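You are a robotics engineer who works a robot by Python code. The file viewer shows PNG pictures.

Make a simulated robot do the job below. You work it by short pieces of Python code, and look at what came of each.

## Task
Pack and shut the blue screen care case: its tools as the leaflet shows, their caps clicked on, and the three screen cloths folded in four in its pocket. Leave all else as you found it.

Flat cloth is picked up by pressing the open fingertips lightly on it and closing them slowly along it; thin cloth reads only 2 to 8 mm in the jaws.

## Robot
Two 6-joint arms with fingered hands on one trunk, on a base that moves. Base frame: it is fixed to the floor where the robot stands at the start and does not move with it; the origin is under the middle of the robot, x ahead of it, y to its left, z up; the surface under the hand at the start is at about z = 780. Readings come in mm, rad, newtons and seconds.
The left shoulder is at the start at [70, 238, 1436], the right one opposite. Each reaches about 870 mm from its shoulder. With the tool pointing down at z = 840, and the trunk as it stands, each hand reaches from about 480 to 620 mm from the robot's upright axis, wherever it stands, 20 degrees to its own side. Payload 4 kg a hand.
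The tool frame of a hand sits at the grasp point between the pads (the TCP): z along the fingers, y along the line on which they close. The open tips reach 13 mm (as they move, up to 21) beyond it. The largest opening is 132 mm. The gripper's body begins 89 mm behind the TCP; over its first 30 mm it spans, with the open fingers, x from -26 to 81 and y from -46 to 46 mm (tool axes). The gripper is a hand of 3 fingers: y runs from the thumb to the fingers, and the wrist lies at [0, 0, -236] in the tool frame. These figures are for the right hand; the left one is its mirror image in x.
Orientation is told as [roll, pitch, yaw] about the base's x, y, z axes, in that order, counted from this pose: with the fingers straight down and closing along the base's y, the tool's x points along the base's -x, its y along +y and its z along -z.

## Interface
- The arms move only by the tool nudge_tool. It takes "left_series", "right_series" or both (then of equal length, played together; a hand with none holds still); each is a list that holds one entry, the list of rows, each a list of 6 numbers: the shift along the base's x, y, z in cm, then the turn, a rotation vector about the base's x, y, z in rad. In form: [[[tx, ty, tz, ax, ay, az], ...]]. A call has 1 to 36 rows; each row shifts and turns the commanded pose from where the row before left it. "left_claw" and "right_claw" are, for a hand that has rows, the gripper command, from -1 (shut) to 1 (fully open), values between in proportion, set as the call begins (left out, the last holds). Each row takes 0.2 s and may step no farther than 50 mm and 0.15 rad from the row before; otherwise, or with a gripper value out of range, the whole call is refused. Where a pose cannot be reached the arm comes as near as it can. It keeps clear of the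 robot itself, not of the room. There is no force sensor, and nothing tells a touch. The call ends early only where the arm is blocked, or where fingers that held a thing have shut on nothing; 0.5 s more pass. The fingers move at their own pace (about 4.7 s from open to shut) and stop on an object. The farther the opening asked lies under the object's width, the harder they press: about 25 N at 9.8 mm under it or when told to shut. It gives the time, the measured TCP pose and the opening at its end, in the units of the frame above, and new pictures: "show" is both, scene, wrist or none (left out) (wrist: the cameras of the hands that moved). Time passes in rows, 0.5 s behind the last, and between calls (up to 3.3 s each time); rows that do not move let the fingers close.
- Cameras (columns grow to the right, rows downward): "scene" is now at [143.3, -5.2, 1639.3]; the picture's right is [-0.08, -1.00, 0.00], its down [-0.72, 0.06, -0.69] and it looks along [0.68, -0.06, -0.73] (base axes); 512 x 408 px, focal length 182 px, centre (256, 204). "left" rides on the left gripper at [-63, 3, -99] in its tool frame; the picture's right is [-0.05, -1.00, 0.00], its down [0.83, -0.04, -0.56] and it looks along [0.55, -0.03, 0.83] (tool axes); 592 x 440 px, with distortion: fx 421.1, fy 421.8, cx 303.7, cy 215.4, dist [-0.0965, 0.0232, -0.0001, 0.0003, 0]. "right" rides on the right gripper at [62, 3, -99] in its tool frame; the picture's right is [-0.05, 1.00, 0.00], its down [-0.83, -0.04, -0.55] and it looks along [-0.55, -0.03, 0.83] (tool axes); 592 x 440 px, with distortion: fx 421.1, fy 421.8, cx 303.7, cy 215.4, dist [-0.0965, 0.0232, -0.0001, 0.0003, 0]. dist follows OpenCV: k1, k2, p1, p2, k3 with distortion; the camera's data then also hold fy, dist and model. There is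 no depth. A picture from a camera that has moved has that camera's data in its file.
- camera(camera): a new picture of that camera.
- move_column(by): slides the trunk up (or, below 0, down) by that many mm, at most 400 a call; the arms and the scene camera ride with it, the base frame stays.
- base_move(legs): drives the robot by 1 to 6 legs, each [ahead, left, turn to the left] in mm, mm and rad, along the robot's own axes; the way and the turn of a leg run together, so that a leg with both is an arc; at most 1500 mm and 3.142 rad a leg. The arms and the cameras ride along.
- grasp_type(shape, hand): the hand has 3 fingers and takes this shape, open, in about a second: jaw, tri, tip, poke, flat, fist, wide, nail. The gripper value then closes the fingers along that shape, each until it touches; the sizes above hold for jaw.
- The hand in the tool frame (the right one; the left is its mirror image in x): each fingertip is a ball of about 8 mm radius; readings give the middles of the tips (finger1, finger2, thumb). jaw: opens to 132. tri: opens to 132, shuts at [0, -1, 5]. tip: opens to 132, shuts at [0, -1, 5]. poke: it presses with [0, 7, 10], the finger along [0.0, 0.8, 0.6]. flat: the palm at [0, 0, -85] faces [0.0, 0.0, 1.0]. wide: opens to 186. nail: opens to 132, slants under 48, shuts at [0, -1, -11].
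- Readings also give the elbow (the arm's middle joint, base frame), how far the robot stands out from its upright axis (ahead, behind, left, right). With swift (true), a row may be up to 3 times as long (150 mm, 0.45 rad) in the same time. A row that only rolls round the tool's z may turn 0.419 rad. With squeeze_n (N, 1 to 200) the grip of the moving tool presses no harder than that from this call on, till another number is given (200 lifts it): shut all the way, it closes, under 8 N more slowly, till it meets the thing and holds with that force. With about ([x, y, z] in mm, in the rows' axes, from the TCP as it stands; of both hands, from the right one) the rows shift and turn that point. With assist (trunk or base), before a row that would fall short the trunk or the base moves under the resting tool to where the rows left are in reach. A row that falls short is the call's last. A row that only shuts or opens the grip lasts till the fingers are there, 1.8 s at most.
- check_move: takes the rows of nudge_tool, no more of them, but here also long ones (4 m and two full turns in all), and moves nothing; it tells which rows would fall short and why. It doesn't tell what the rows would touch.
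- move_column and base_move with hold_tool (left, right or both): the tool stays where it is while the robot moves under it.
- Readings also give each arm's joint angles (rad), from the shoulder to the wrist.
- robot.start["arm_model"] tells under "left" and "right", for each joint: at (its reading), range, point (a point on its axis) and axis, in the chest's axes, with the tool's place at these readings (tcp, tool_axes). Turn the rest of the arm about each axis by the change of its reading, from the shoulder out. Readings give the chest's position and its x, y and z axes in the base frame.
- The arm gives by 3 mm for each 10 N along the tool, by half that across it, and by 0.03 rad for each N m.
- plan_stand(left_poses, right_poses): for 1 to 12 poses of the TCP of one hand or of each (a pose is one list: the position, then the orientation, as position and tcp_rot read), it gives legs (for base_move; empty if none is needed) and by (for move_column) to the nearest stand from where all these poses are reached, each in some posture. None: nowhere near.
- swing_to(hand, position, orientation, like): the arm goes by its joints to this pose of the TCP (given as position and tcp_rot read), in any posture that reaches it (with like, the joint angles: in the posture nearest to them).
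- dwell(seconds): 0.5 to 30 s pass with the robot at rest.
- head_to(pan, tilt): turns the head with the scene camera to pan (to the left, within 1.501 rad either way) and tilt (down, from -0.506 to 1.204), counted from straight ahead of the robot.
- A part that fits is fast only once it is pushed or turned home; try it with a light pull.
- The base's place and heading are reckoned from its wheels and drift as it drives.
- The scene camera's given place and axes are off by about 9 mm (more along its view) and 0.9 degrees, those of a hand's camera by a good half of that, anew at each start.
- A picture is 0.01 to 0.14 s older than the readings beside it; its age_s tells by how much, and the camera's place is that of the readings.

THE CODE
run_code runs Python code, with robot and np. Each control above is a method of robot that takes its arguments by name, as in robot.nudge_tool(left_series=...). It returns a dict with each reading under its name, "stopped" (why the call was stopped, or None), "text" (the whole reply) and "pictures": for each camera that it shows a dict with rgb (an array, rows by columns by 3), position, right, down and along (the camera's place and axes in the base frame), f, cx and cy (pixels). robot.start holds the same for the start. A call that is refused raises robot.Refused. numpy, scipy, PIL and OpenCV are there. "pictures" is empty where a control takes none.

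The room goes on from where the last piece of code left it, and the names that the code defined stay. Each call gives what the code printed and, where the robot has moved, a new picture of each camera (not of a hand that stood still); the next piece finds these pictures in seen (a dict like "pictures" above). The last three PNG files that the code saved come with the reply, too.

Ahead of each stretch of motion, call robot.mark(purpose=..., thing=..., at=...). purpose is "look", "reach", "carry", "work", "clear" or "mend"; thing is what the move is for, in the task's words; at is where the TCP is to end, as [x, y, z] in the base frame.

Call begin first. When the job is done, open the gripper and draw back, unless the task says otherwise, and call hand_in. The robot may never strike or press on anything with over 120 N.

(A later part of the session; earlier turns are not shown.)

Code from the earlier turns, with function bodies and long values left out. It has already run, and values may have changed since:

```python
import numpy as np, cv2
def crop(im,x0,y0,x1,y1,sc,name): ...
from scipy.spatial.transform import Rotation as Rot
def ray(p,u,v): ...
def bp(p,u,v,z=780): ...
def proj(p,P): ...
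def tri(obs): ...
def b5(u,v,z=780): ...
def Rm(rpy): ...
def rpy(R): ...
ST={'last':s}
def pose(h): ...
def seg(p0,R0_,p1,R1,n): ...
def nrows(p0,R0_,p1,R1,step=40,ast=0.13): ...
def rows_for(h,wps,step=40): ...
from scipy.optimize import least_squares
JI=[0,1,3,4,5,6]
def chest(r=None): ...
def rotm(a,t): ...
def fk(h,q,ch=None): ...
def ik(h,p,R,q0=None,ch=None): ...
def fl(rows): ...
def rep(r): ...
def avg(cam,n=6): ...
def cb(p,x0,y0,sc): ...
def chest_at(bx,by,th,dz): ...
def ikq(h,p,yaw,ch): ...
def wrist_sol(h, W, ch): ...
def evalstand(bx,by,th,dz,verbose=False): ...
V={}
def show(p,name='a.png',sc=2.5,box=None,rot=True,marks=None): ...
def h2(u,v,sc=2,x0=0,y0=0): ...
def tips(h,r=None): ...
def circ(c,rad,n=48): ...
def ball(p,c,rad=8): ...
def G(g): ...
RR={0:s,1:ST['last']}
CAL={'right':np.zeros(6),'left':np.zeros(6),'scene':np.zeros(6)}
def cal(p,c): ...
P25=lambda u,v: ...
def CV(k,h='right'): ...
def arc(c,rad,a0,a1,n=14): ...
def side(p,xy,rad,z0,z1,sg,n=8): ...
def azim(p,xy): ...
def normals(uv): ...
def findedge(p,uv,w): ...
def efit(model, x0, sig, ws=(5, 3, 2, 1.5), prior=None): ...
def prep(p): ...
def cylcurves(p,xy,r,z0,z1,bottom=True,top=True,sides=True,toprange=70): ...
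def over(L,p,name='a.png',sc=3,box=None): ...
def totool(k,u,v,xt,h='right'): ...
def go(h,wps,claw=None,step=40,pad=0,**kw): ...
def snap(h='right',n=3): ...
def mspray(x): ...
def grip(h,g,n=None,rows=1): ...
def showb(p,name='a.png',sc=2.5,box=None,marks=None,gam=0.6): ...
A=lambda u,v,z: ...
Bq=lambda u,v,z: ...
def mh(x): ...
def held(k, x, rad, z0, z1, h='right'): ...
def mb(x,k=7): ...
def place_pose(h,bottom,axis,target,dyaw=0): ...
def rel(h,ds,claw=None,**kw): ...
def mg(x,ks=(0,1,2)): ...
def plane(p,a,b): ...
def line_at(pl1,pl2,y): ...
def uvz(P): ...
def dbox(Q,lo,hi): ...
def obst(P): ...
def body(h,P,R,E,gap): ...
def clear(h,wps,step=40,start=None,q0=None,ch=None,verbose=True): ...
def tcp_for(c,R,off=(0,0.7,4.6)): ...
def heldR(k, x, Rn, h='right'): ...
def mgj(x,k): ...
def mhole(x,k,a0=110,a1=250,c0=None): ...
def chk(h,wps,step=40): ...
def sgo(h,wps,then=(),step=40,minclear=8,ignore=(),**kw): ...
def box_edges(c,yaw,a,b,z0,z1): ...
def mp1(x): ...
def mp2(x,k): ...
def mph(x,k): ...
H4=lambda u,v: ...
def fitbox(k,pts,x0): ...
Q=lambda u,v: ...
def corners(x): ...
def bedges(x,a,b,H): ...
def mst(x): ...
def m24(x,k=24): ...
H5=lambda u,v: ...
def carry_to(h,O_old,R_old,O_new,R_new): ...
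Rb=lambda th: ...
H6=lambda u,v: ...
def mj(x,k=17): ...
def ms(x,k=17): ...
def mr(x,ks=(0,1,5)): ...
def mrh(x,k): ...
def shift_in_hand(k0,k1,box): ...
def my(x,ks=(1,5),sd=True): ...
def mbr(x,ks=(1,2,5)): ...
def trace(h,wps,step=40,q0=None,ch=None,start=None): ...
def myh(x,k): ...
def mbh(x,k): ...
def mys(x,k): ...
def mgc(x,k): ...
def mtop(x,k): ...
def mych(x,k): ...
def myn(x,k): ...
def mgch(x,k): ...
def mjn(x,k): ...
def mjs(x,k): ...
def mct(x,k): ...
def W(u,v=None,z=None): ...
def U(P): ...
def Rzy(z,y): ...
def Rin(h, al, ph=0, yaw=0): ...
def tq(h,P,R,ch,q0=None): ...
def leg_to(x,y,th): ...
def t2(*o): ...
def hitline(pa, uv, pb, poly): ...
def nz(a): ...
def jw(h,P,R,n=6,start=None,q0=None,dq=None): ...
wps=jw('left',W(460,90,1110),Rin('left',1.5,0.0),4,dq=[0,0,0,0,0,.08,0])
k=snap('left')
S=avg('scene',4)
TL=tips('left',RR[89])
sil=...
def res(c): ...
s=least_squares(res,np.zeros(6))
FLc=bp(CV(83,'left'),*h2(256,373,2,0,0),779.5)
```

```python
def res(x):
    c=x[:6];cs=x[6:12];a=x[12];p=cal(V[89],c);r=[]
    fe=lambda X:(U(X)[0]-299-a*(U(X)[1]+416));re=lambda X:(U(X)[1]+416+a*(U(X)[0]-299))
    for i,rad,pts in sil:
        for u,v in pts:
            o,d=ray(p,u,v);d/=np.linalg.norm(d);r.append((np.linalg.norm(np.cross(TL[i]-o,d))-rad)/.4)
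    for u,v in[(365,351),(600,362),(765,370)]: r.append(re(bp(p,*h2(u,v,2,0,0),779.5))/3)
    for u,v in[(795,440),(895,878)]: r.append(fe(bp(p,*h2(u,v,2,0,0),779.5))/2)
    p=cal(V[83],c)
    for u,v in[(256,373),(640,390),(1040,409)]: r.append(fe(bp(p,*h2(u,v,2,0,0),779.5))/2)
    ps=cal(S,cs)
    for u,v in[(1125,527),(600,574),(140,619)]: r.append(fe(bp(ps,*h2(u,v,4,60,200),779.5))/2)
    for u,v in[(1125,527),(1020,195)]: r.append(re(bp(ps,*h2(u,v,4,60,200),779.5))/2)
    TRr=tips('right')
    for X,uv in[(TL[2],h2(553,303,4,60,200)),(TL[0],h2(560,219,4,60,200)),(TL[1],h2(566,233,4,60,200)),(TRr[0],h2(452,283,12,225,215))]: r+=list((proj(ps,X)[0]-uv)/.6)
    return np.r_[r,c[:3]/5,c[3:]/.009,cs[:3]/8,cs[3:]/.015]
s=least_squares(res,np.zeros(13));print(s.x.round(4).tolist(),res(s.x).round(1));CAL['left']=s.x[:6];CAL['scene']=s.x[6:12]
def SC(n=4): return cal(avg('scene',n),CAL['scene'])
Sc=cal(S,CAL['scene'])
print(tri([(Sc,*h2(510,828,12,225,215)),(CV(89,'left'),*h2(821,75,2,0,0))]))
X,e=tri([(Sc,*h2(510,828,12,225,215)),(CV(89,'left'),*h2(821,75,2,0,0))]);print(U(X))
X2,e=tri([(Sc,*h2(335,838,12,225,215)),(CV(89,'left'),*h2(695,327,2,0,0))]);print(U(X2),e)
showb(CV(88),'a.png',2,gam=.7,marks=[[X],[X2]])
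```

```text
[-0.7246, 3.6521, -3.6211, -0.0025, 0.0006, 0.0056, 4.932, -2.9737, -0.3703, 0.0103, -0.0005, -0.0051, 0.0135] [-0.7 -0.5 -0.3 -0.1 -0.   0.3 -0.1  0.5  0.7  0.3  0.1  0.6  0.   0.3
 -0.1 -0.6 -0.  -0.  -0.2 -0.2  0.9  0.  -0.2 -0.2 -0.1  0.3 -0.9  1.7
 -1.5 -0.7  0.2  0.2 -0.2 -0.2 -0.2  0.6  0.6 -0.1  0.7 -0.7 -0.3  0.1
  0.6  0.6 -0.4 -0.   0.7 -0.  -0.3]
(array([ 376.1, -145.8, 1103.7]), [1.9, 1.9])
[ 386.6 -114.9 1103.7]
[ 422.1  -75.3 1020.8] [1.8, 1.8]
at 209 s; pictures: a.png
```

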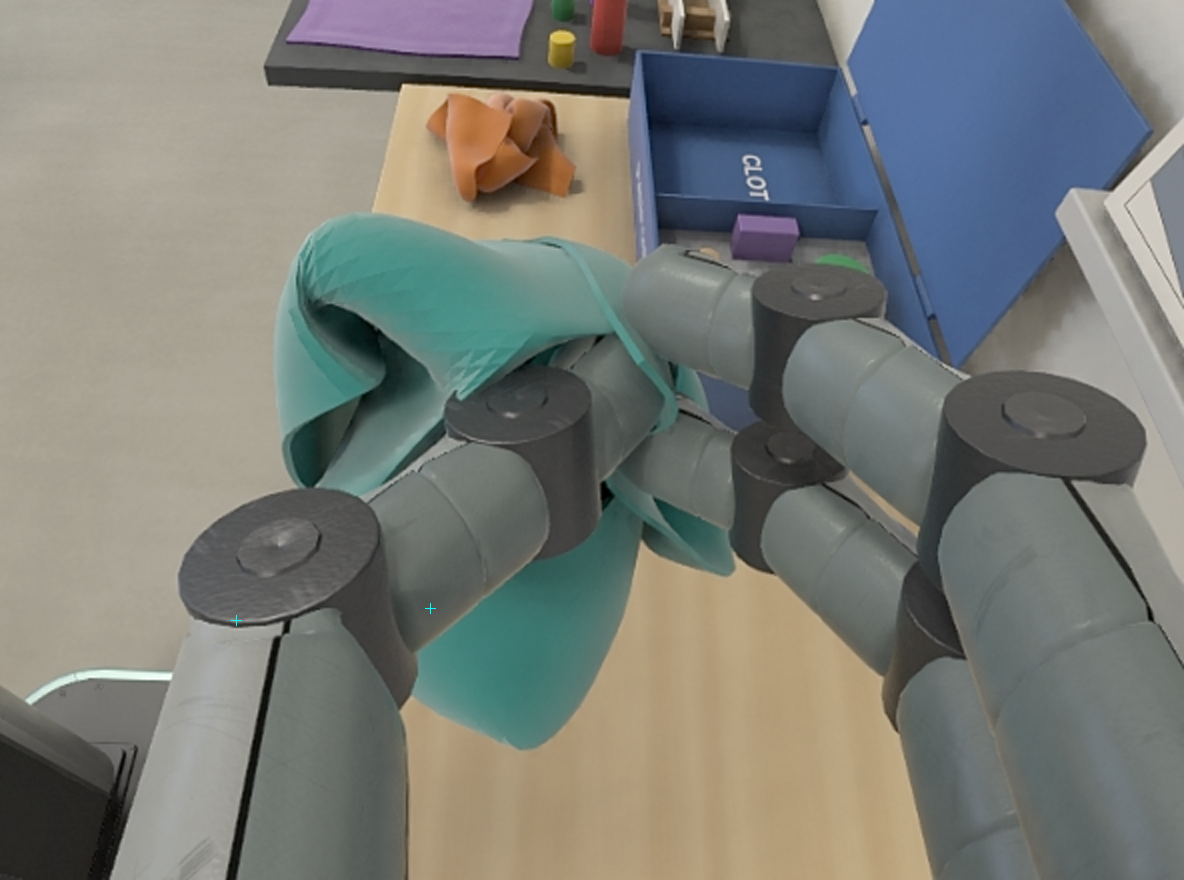

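```python
def rows2(wl,wr,step=40,ast=.13):
    # wl, wr: lists of (pos,R) of equal length (None = hold)
    out={'left':[],'right':[]};cur={h:pose(h) for h in out}
    for a,b in zip(wl,wr):
        tg={};st=step
        for h,w in(('left',a),('right',b)):
            if w is None: tg[h]=cur[h]
            else:
                tg[h]=(cur[h][0] if w[0] is None else np.array(w[0],float),cur[h][1] if w[1] is None else w[1])
                if len(w)>2: st=w[2]
        n=max(nrows(*cur[h],*tg[h],st,ast) for h in out)
        for h in out: out[h]+=seg(*cur[h],*tg[h],n);cur[h]=tg[h]
    return out
def sim(h,rows):
    p,R=pose(h);q=np.array(ST['last'][h+'_joint angles']);L=[]
    for row in rows:
        p=p+np.array(row[:3])*10;R=Rot.from_rotvec(row[3:]).as_matrix()@R;q,e=ik(h,p,R,q);L.append((p,R,q,e))
    return L
def go2(wl,wr,step=40,ast=.13,pad=0,lc=None,rc=None,dry=False,minclear=8,ignore=(),**kw):
    o=rows2(wl,wr,step,ast)
    for h in o:o[h]+=[[0]*6]*pad
    a={h+'_series':fl(o[h]) for h in o}
    t=robot.check_move(**a)['text'];ok='fall short' not in t;bad={};BB={}
    for h in o:
        L=sim(h,o[h]);best={};BB[h]=[]
        for i,(p,R,q,e) in enumerate(L):
            Cc,rad=body(h,p,R,fk(h,q)[2][3],0);BB[h].append((Cc,rad))
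            for n,d in obst(Cc).items():
                d=d-rad
                if n not in best or d.min()<best[n][0]:best[n]=(round(float(d.min())),i,int(d.argmin()))
        print(h,'rows',len(L),'err',round(max(l[3] for l in L),1),'q',np.round(L[-1][2][JI],2).tolist(),'q1min',round(min(l[2][1] for l in L),2),{n:v for n,v in best.items() if v[0]<30})
        bad.update({h+n:v for n,v in best.items() if v[0]<minclear and n not in ignore})
    dm=min((np.linalg.norm(A[0][:,None]-B[0][None],axis=2)-A[1][:,None]-B[1][None]).min() for A,B in zip(BB['left'],BB['right']))
    print('hands apart',round(dm),'' if ok else t[:600])
    if dry: return
    if not ok or bad or dm<5: raise RuntimeError('NOT MOVED '+str(bad))
    if lc is not None:a['left_claw']=float(lc)
    if rc is not None:a['right_claw']=float(rc)
    r=robot.nudge_tool(**a,**kw);rep(r);return r
Rz=lambda a:Rot.from_euler('z',a).as_matrix()
P,R=pose('right');ang=-0.95
P1=W(555,-135,1085);R1=Rz(ang)@R;X1=P1+Rz(ang)@(X-P);print(U(X1))
RL=Rin('left',1.45,0,.35);zl=RL[:,2]
go2([(X1-75*zl+[0,0,10],RL)],[(P1,R1)],dry=True)
go2([(X1-75*zl+[0,0,10],RL),(X1+25*zl+[0,0,10],RL)],[(P1,R1),None],dry=True)
```

```text
[509.8 -63.6 988.5]
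left rows 8 err 0.0 q [-0.16, 0.12, 1.57, 1.63, -1.2, -0.13] q1min 0.12 {}
right rows 8 err 0.0 q [-0.29, -0.21, 2.1, 0.64, -0.89, 0.5] q1min -0.21 {}
hands apart 159 
left rows 11 err 0.0 q [-0.04, -0.12, 1.41, 1.4, -1.18, -0.17] q1min -0.12 {}
right rows 11 err 0.0 q [-0.29, -0.21, 2.1, 0.64, -0.89, 0.5] q1min -0.21 {}
hands apart 90
at 209 s; pictures: scene
```

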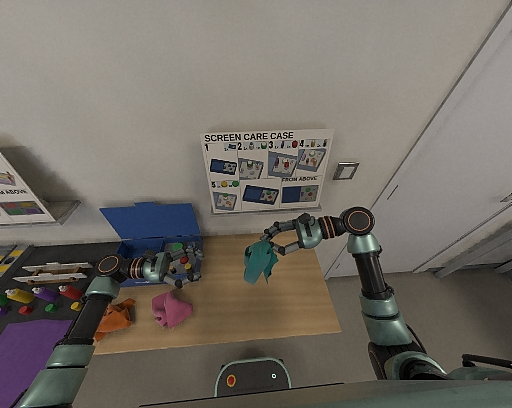

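```python
ang=-0.9
P1=W(555,-138,1085);R1=Rz(ang)@R;X1=P1+Rz(ang)@(X-P);print(U(X1))
RL=Rin('left',1.45,0,.35);zl=RL[:,2]
robot.mark(purpose='reach',thing='teal screen cloth',at=[float(a) for a in X1])
go2([(X1-75*zl+[0,0,15],RL)],[(P1,R1)],pad=4,ast=.1,lc=G(36))
k=snap('left');print(k)
showb(CV(k,'left'),'a.png',2,gam=.7,marks=[[X1]])
S=SC();showb(S,'b.png',10,(190,210,310,310),gam=.7,marks=[[X1]])
```

```text
[506.3 -69.  988.5]
left rows 13 err 0.0 q [-0.18, 0.11, 1.6, 1.61, -1.2, -0.11] q1min 0.11 {}
right rows 13 err 0.0 q [-0.27, -0.15, 2.09, 0.71, -0.91, 0.51] q1min -0.15 {}
hands apart 159 
left [479.5, -37.0, 1012.3] [-0.005, -1.452, -1.304] gap 34.9 | right [541.0, -182.5, 1084.5] [0.382, 1.168, -2.194] gap 0.0 | t 212.0 stopped None
90
at 213 s; pictures: scene, right, left, a.png, b.png
```

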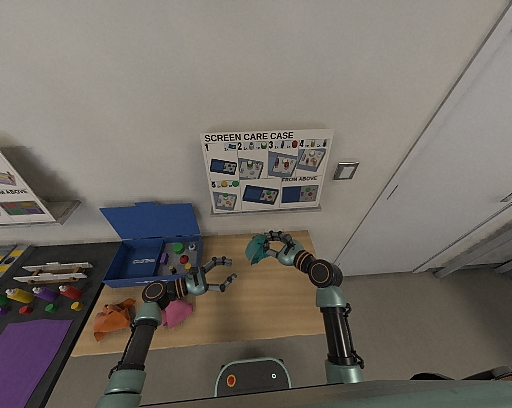

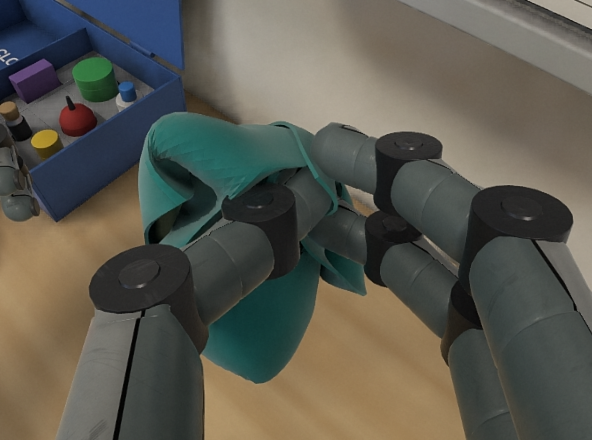

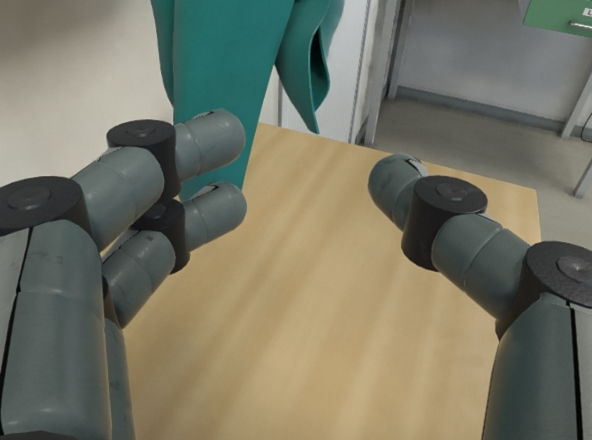

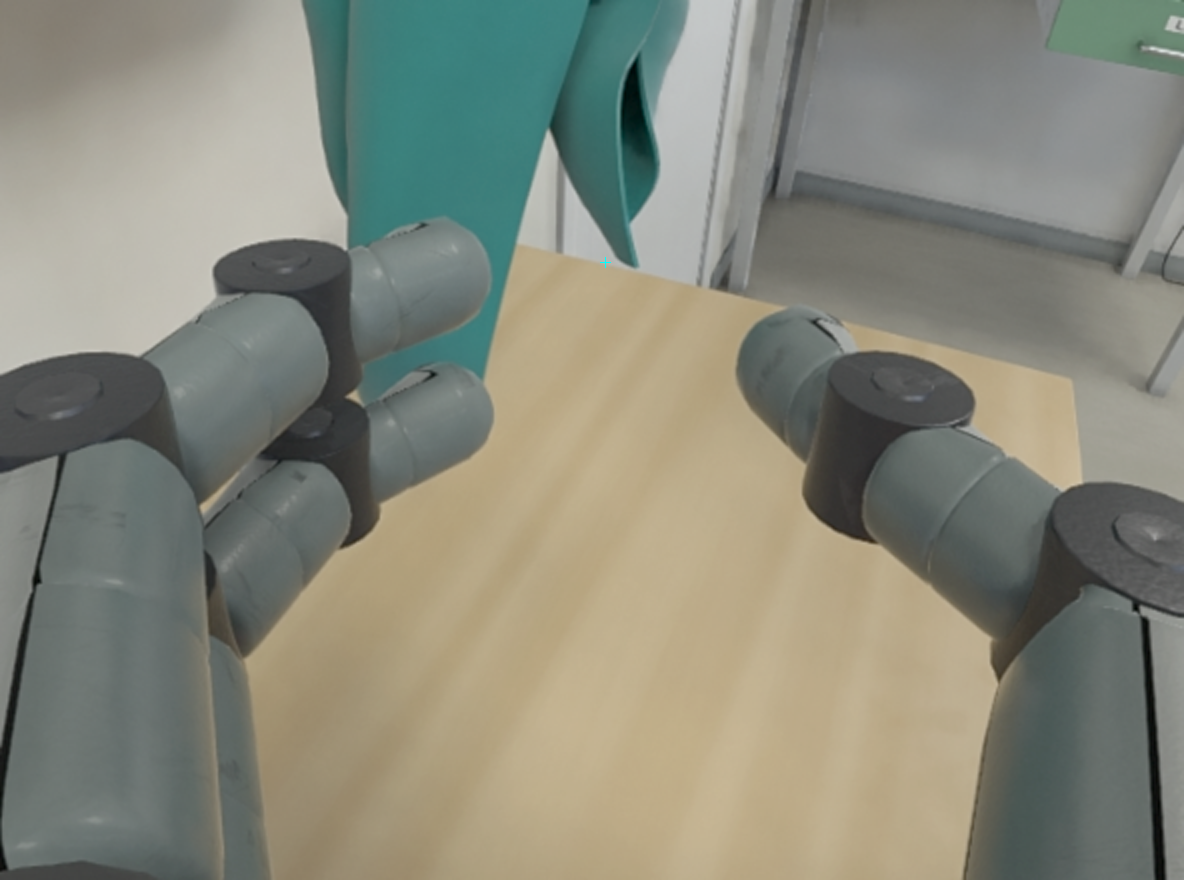

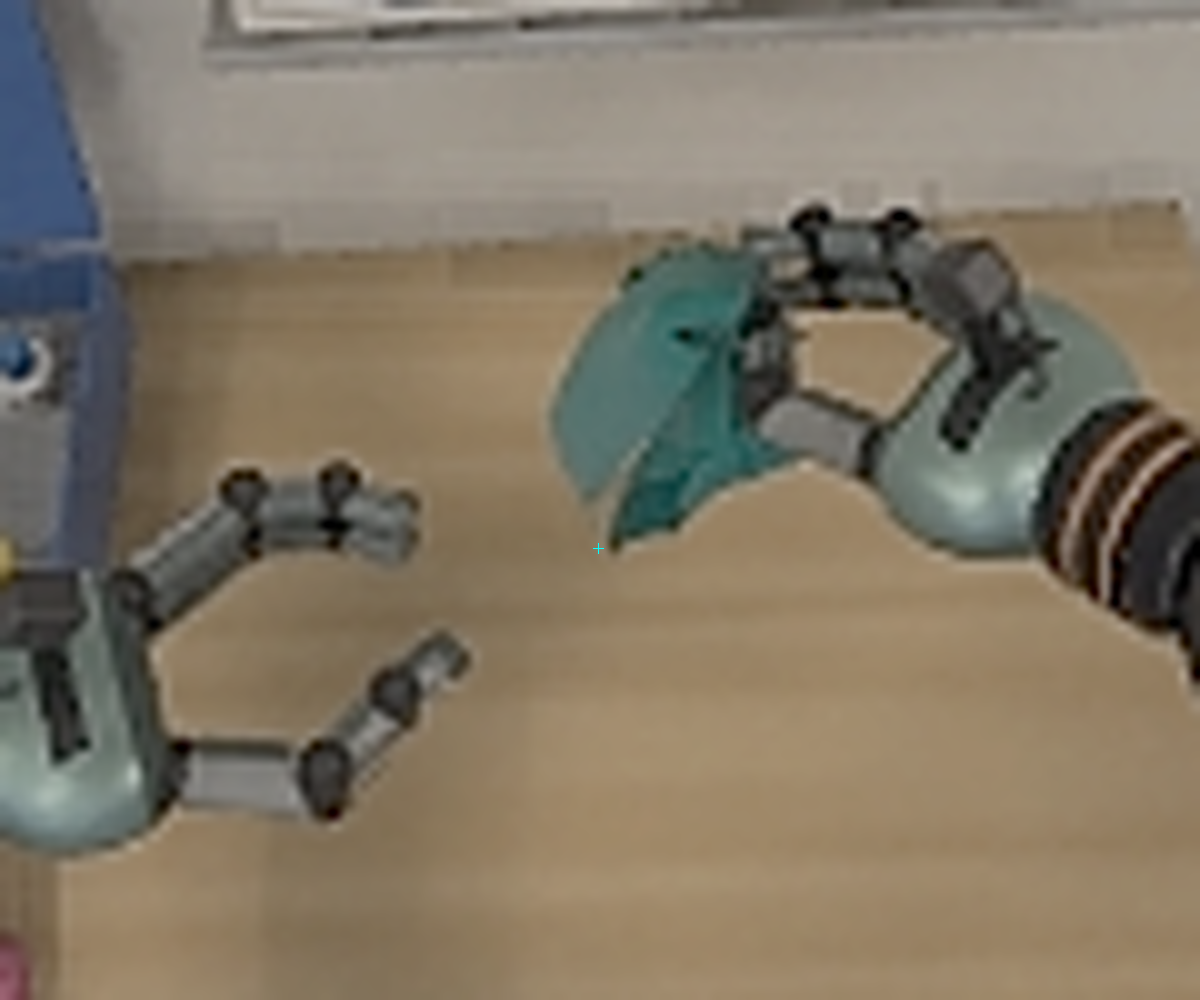

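```python
pl=CV(90,'left')
X,e=tri([(S,*h2(612,550,10,190,210)),(pl,*h2(636,267,2,0,0))]);P,R=pose('left');print(U(X),e,(X-P)@R)
X2,e=tri([(S,*h2(680,525,10,190,210)),(pl,*h2(659,170,2,0,0))]);print(U(X2),e,(X2-P)@R)
print(hitline(pl,(620,150),S,[((np.array(h2(u,v,10,190,210))+.5)*2-.5) for u,v in[(612,550),(640,480),(700,370)]]))
showb(pl,'a.png',6,(250,0,370,150),gam=.6)
```

```text
[502.8 -74.1 987.2] [2.7, 2.7] [15.6 -5.  81.4]
[ 505.4 -100.1  999.9] [1.7, 1.7] [ -0.1 -11.2 105. ]
(array([ 507.9,  -80.3, 1010.9]), np.float64(0.1))
at 213 s; pictures: a.png
```

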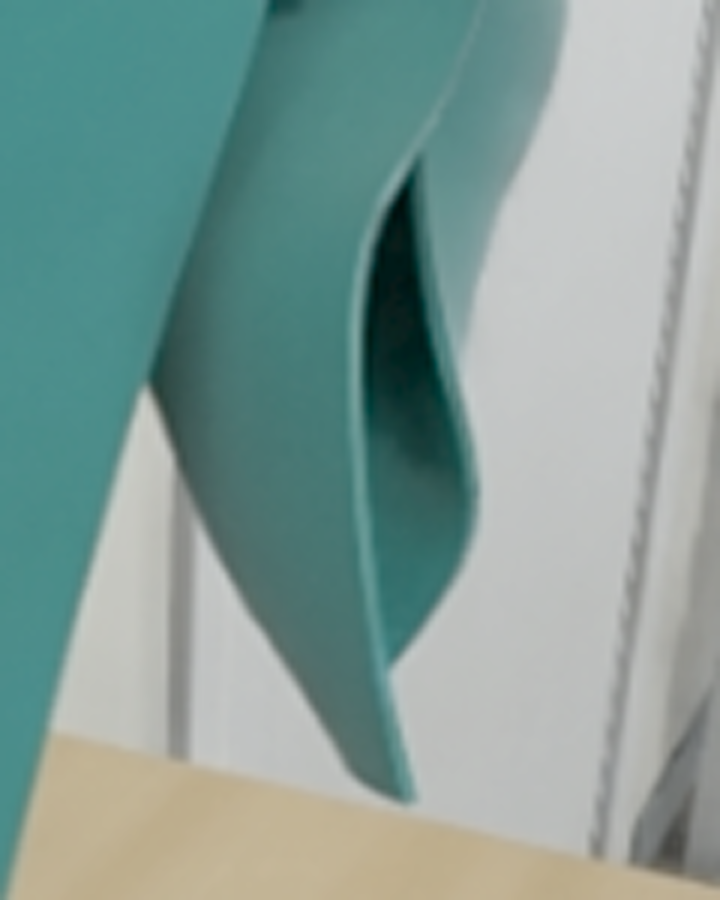

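```python
P,R=pose('left')
sgo('left',[(P+R@[-1.5,-1,60],None,35),(P+R@[-1.5,-1,92],None,17)],claw=G(26),pad=1)
k=snap('left');print(k)
showb(CV(k,'left'),'a.png',4,(190,40,430,280),gam=.7)
S=SC();showb(S,'b.png',10,(190,210,310,310),gam=.7)
```

```text
rows 4 ikerr 0.0 q [-0.07, -0.12, 0.0, 1.45, 1.39, -1.19, -0.15] near {}
left [502.2, -126.4, 1003.1] [-0.004, -1.452, -1.306] gap 25.9 | right [541.0, -182.7, 1084.5] [0.382, 1.168, -2.194] gap 0.0 | t 214.7 stopped None
91
at 215 s; pictures: scene, left, a.png, b.png
```

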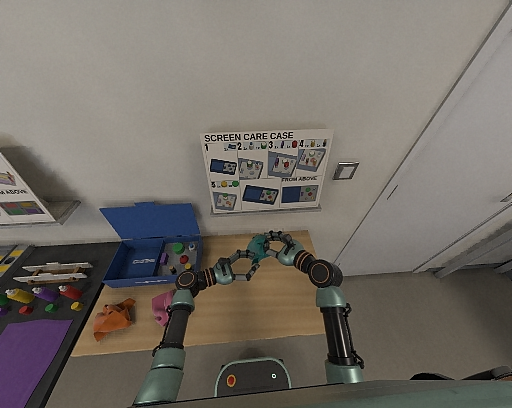

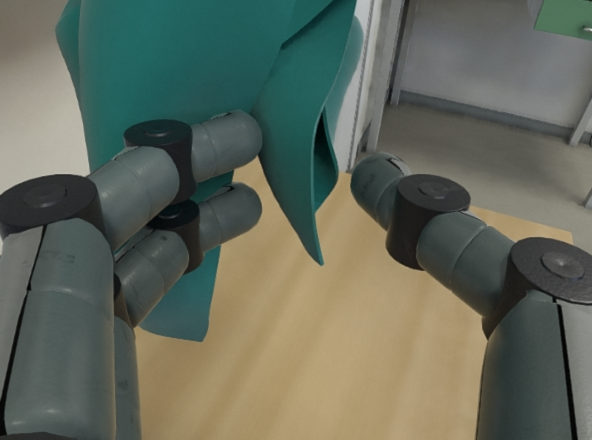

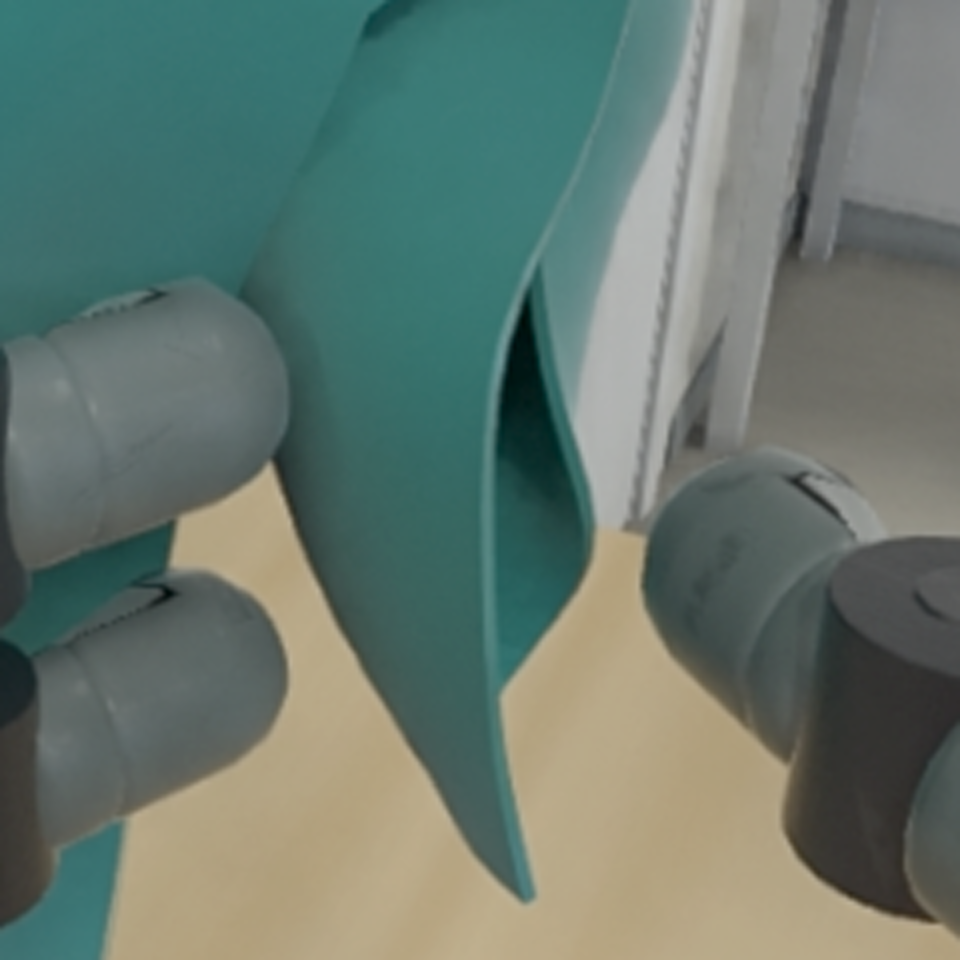

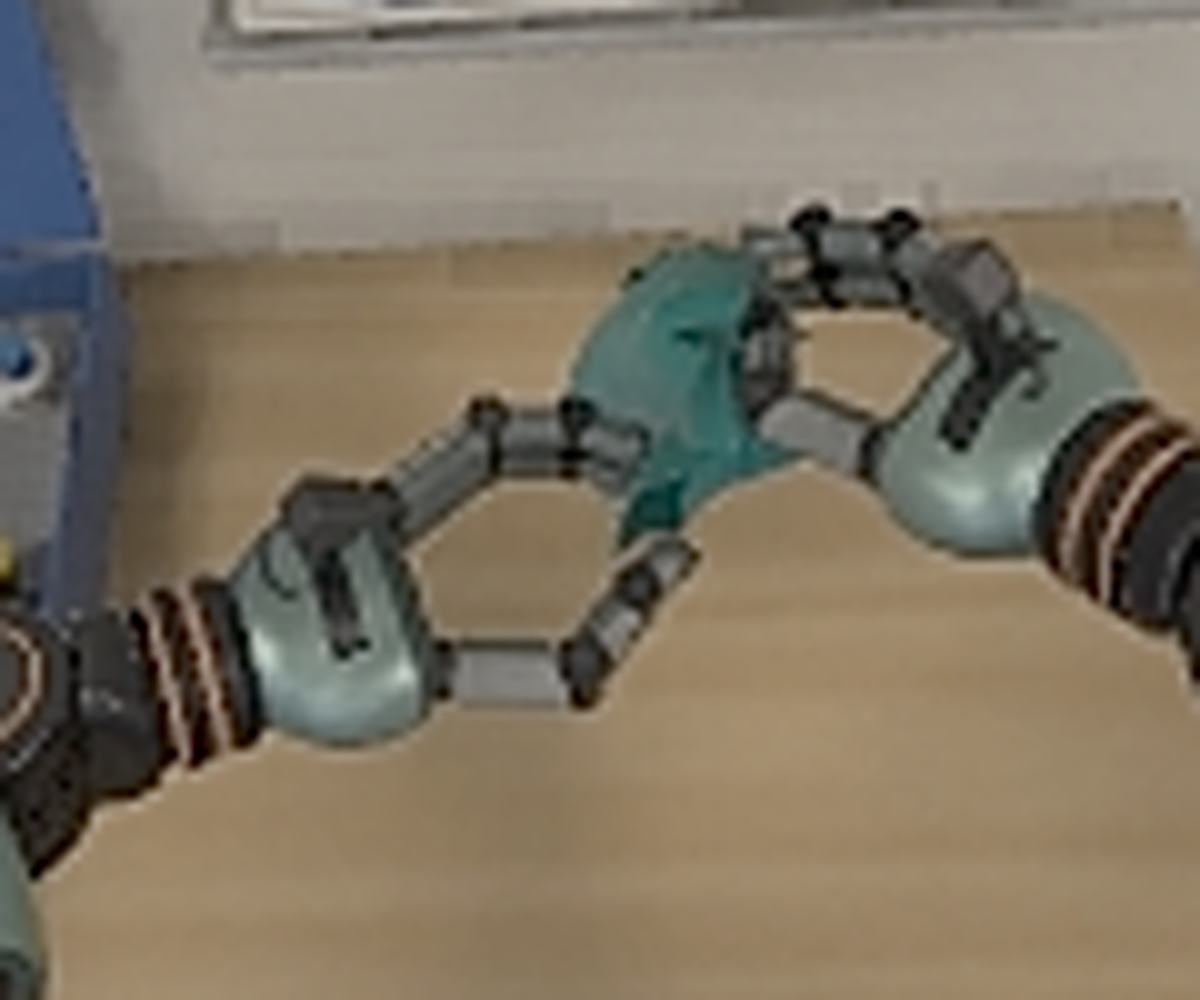

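```python
P,R=pose('left');a=CV(90,'left');b=CV(91,'left')
for u1,u2 in[((414,802),(532,901)),((479,505),(594,535)),((418,152),(533,268))]:
    X,e=tri([(a,*h2(*u1,6,250,0)),(b,*h2(*u2,4,190,40))]);print(((X-P)@R).round(1),e)
robot.mark(purpose='work',thing='teal screen cloth')
rel('left',[list(R@[1,-1,0])]+[[0,0,0]]*6,claw=-1,squeeze_n=25)
print(ST['last']['left_fingertips'])
k=snap('left');print(k)
showb(CV(k,'left'),'a.png',4,(190,40,430,280),gam=.7)
```

```text
[ 18.6  -6.1 -11.9] [0.3, 0.3]
[  2.7 -11.1  14.3] [0.5, 0.5]
[-30.1  -2.7 -18. ] [0.6, 0.6]
left [501.2, -126.1, 1002.1] [-0.005, -1.452, -1.304] gap 0.0 | right [541.0, -182.7, 1084.4] [0.382, 1.168, -2.194] gap 0.0 | t 217.0 stopped None
[[-12.1, 3.0, 4.8], [12.3, 6.2, 5.7], [0.5, -6.2, 4.4]]
92
at 218 s; pictures: scene, left, a.png
```

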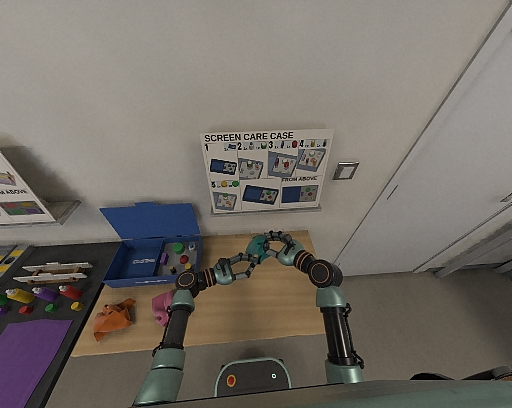

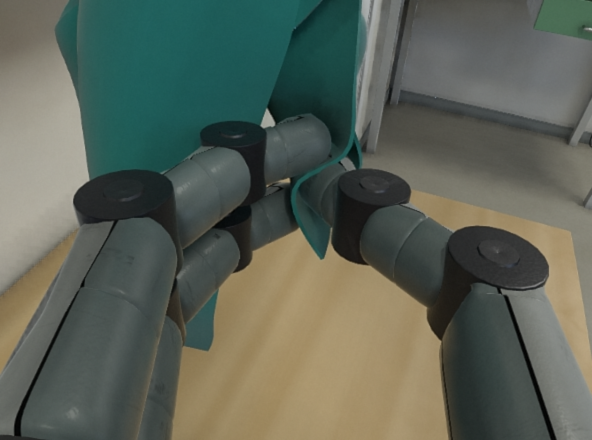

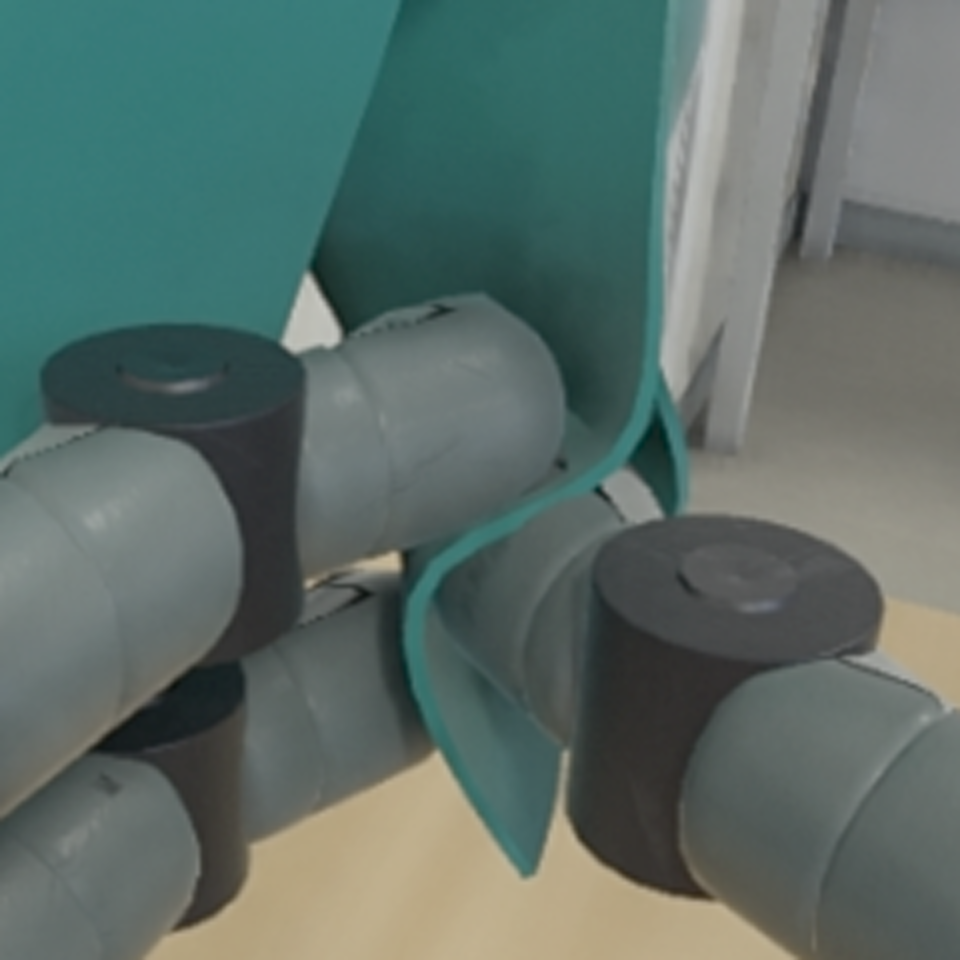

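```python
PR,RRt=pose('right');PL,RLt=pose('left')
ch=chest()
for al,ph in[(.7,.45),(.5,.6),(.9,.3),(.4,.7)]: print(al,ph,tq('left',W(500,10,1200),Rin('left',al,ph),ch,ST['last']['left_joint angles']))
wl=[(PL+W(0,8,5),None),(W(505,-30,1080),Rin('left',1.1,.3,.2)),(W(500,10,1200),Rin('left',.7,.55))]
wr=[(PR-12*RRt[:,2],None,6),(W(480,-230,1100),Rin('right',1.3,.1,-.55)),(W(470,-220,1020),Rin('right',1.45,0,-.1))]
go2(wl,wr,dry=True)
```

```text
0.7 0.45 ([0.19, -0.15, 2.31, 0.61, -1.99, 0.24], np.float64(0.0))
0.5 0.6 ([0.11, -0.4, 2.41, 0.2, -1.98, -0.1], np.float64(12.6))
0.9 0.3 ([0.22, 0.08, 2.16, 1.04, -1.84, 0.45], np.float64(0.0))
0.4 0.7 ([0.04, -0.4, 2.45, 0.18, -1.89, -0.18], np.float64(30.0))
left rows 10 err 0.0 q [0.12, -0.17, 2.35, 0.58, -1.91, 0.14] q1min -0.17 {}
right rows 10 err 0.0 q [0.0, 0.39, 1.35, 1.85, -1.54, -0.2] q1min -0.13 {}
hands apart 95 left hand would fall short: row 10 (row 10: the arm would meet the robot's body; short by 8.0 mm and 0.035 rad; the last pose is in reach with the trunk moved by 50.0 mm; with assist the robot looks for a place from which the rows are in reach)
left fingertips at the last pose, as now bent (base frame): [[498.0, -43.0, 1204.0], [512.0, -26.0, 1193.0], [496.0, -33.0, 1193.0]]
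right fingertips at the last pose, as now bent (base frame): [[456.0, -250.0, 1031.0], [452.0, -254.0, 1008.0], [445.0, -252.0, 1020.0]]
at 218 s; pictures: scene
```

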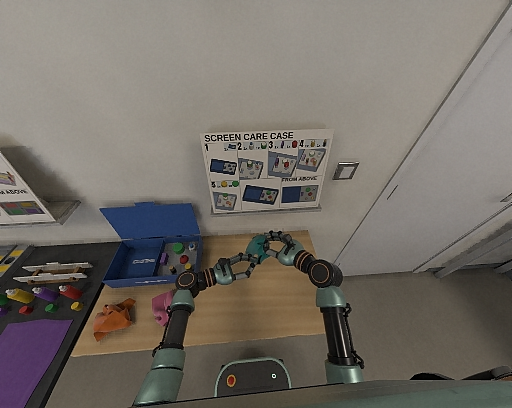

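```python
wl=[(PL+W(0,8,5),None),(W(505,-25,1070),Rin('left',1.15,.25,.2),25),(W(505,25,1190),Rin('left',.8,.45),30)]
wr=[(PR-14*RRt[:,2],None,4),(W(480,-230,1100),Rin('right',1.3,.1,-.55)),(W(480,-190,1020),Rin('right',1.45,0,-.1))]
robot.mark(purpose='work',thing='teal screen cloth',at=[float(a) for a in wl[-1][0]])
go2(wl,wr,rc=G(40),pad=4)
k=snap('right');k2=snap('left');print(k,k2)
showb(CV(k),'a.png',2,gam=.7)
S=SC();showb(S,'b.png',8,(170,200,320,330),gam=.7)
```

```text
left rows 18 err 0.0 q [0.16, 0.09, 2.24, 0.91, -1.79, 0.32] q1min -0.12 {}
right rows 18 err 0.0 q [0.02, 0.32, 1.36, 1.78, -1.52, -0.17] q1min -0.13 {}
hands apart 94 
left [505.5, -16.2, 1189.5] [0.609, -0.703, -2.077] gap 0.0 | right [463.1, -228.7, 1020.4] [0.035, 1.454, -1.719] gap 41.0 | t 221.9 stopped None
93 94
at 228 s; pictures: scene, right, left, a.png, b.png
```

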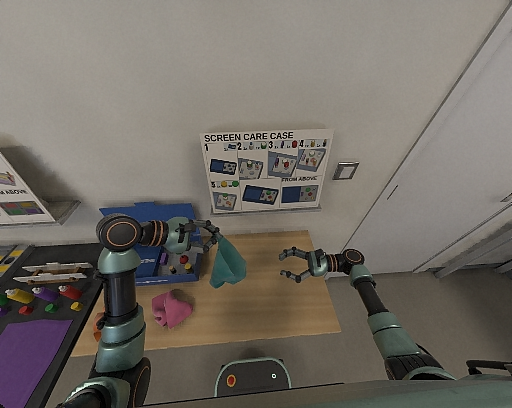

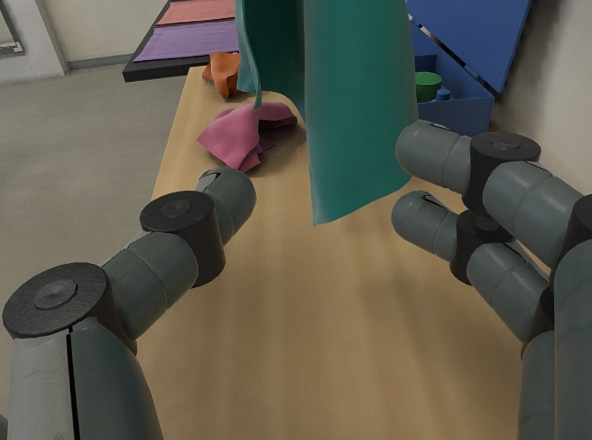

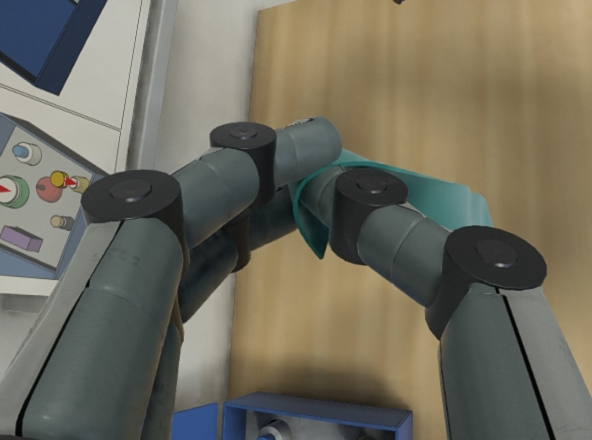

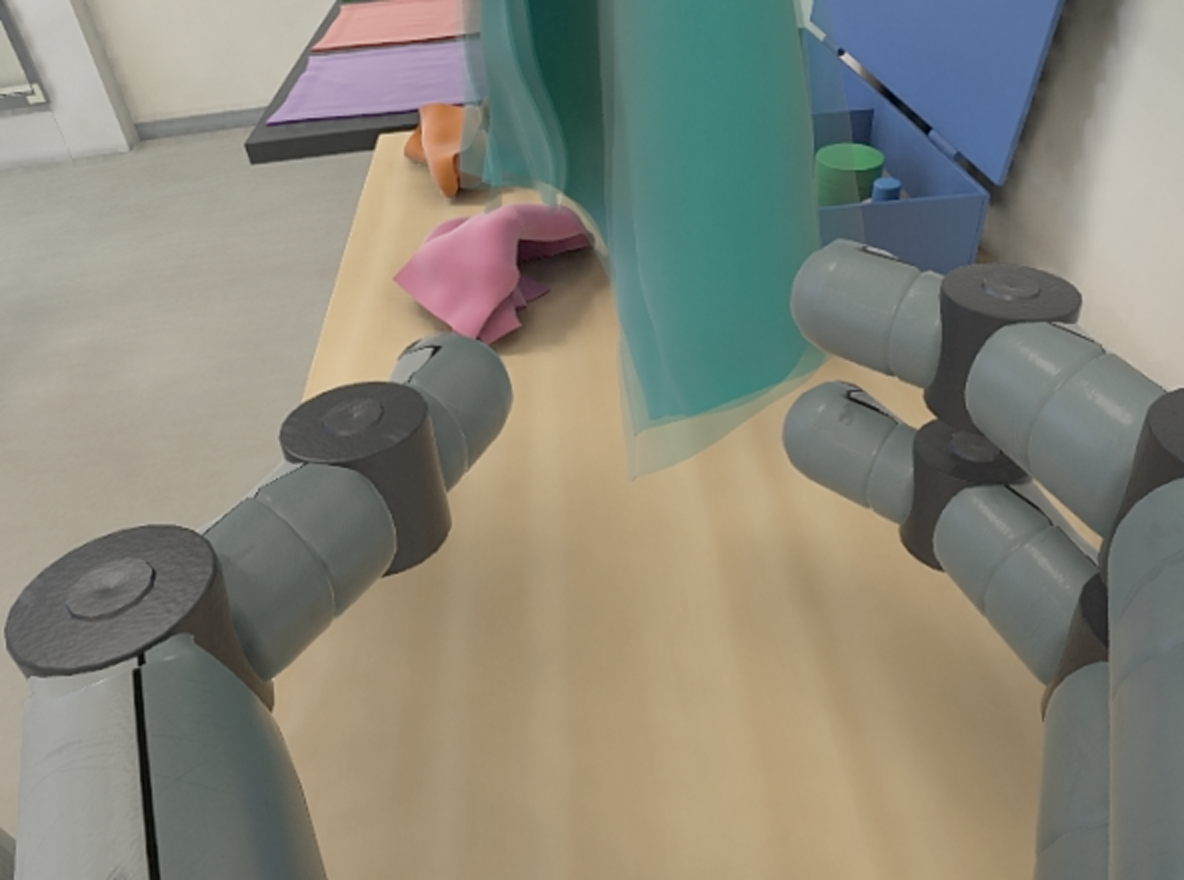

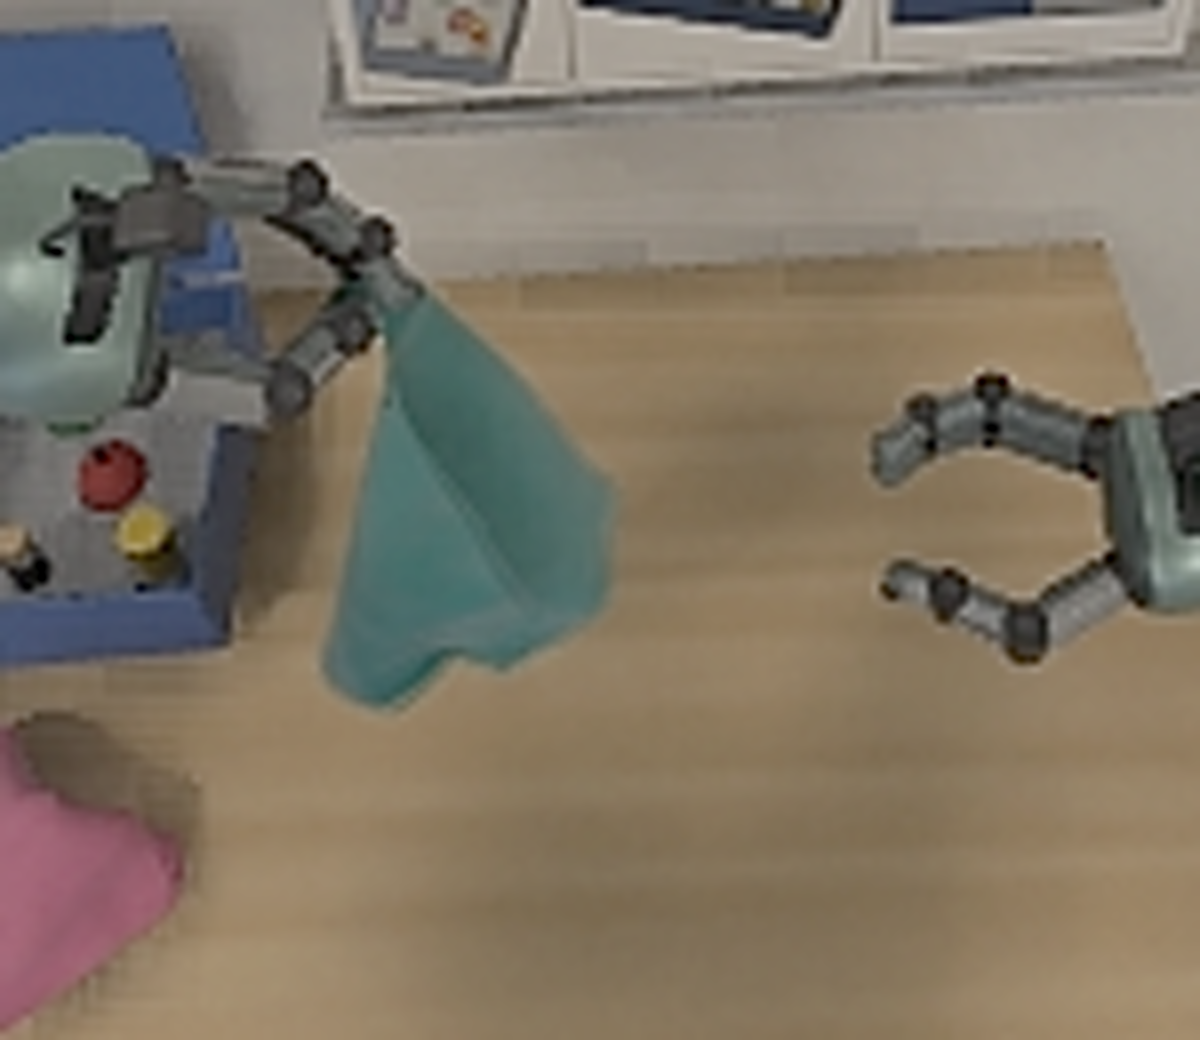

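```python
k=snap('right',1);S=SC(2);k2=snap('right',1);print(k,k2,np.abs(V[k]['rgb'].astype(float)-V[k2]['rgb']).max(2).__gt__(40).sum())
showb(CV(k2),'a.png',4,(190,0,450,260),gam=.6)
showb(S,'b.png',12,(195,225,265,300),gam=.6)
```

```text
95 96 0
at 228 s; pictures: a.png, b.png
```

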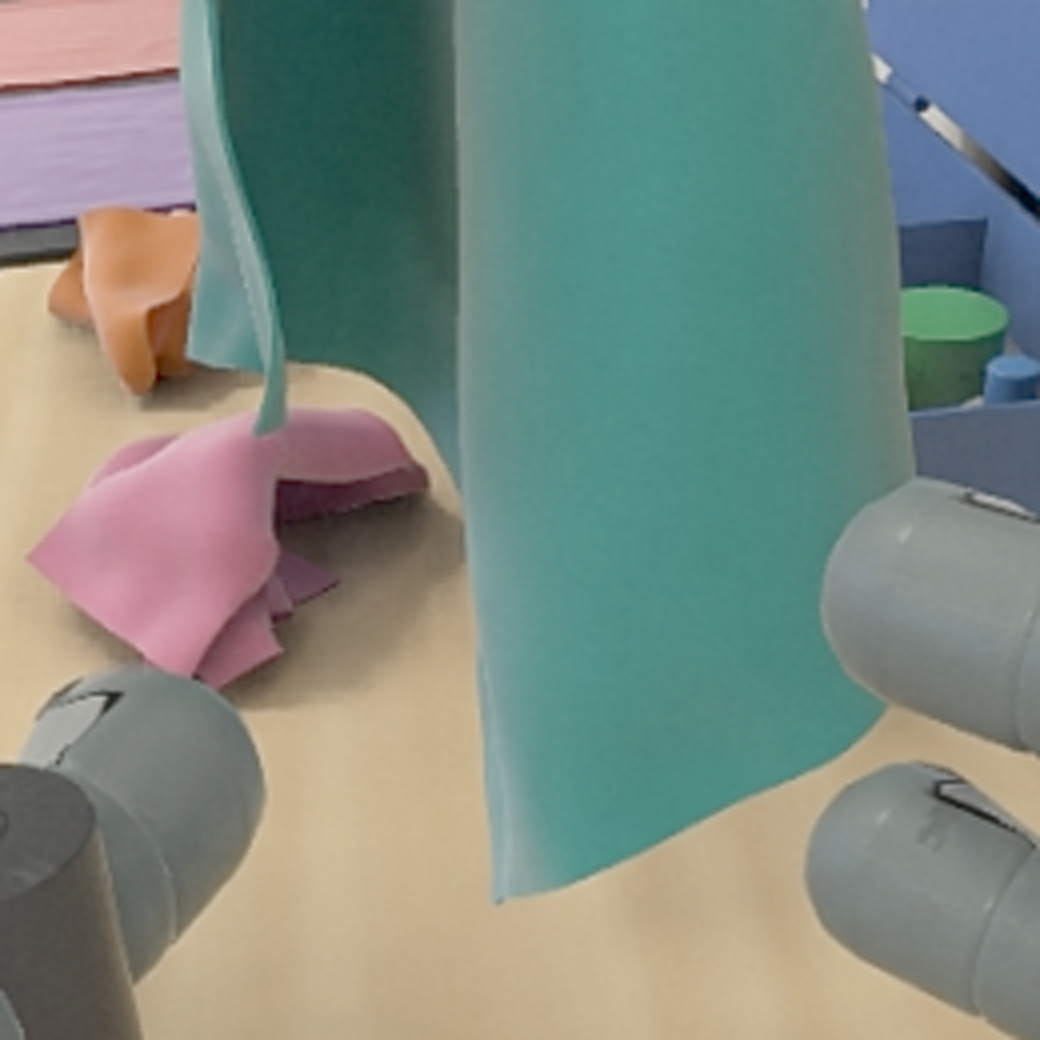

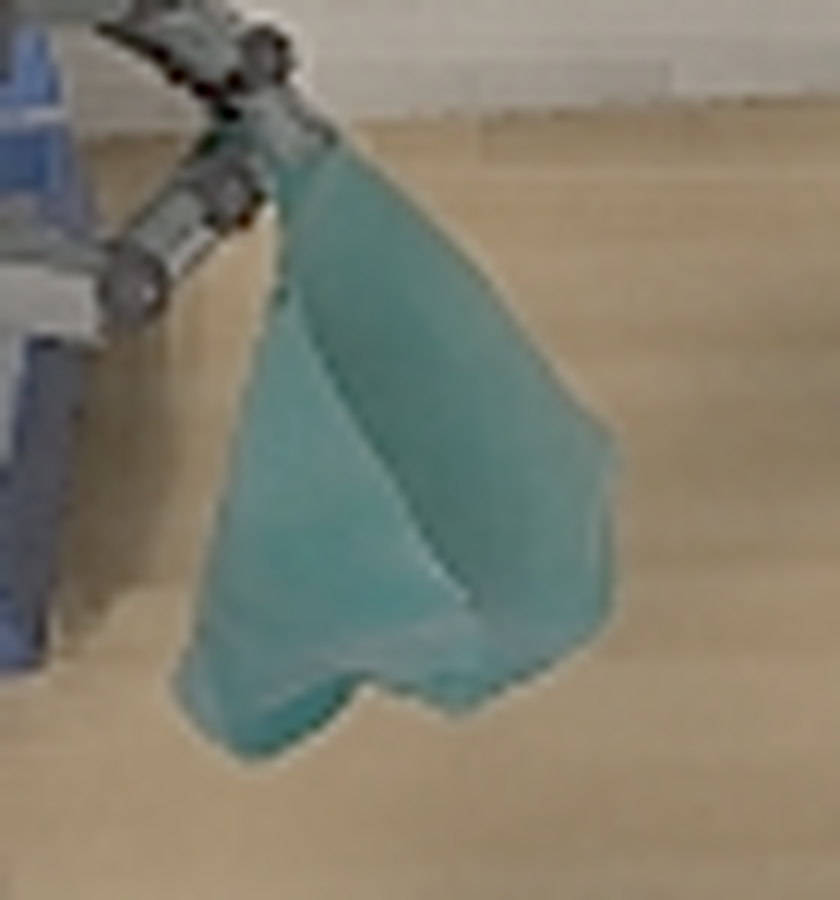

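```python
pr=CV(96);PL,RLt=pose('left');A=PL+RLt@[18,-5,-10]
for a in[(262,433),(500,903),(187,357)]:
    for b in[(475,610),(615,455),(610,620),(460,715),(255,762),(175,685)]:
        X,e=tri([(pr,*h2(*a,4,190,0)),(S,*h2(*b,12,195,225))])
        if e[0]<9: print(a,b,U(X).round(),e,round(np.linalg.norm(X-A)))
```

```text
(262, 433) (610, 620) [461. -53. 985.] [3.1, 3.1] 224
(262, 433) (460, 715) [454.  -4. 959.] [3.2, 3.2] 234
(262, 433) (255, 762) [453.  62. 928.] [0.7, 0.7] 259
(500, 903) (610, 620) [496. -52. 890.] [7.2, 7.2] 308
(500, 903) (460, 715) [497.   6. 833.] [0.8, 0.8] 351
(500, 903) (255, 762) [509.  91. 759.] [5.1, 5.1] 425
(187, 357) (610, 620) [454. -54. 999.] [4.8, 4.8] 213
(187, 357) (460, 715) [445.  -6. 976.] [1.1, 1.1] 220
(187, 357) (255, 762) [443.  58. 951.] [1.9, 1.9] 240
at 228 s; pictures: none, as the robot has not moved
```

```python
robot.mark(purpose='reach',thing='teal screen cloth',at=[float(a) for a in W(454,0,960)])
sgo('right',[(W(450,-105,985),Rin('right',1.42,0,0))],pad=1,claw=G(32))
k=snap('right',2);print(k);S2=SC(4)
showb(CV(k),'a.png',2,gam=.6)
o,d=ray(pr,*h2(262,433,4,190,0));L=o+np.outer(np.linspace(200,420,12),d);print(U(L).round()[[0,3,6,9,11]])
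g=S2['rgb'][225:300,195:265].astype(float)[:,:,1];g=np.clip((g-80)*4,0,255).astype(np.uint8);q=dict(S2);q['rgb']=S2['rgb'].copy();q['rgb'][225:300,195:265]=g[:,:,None]
show(q,'b.png',12,(195,225,265,300),marks=[[x] for x in L])
```

```text
rows 3 ikerr 0.0 q [0.01, 0.11, 0.0, 1.34, 1.53, -1.57, -0.22] near {}
left [505.6, -16.2, 1189.5] [0.609, -0.703, -2.077] gap 0.0 | right [439.8, -141.0, 984.8] [0.0, 1.419, -1.656] gap 32.0 | t 229.0 stopped None
97
[[ 460.  -95. 1004.]
 [ 458.  -39.  977.]
 [ 456.   17.  950.]
 [ 454.   73.  923.]
 [ 452.  111.  905.]]
at 229 s; pictures: scene, right, a.png, b.png
```

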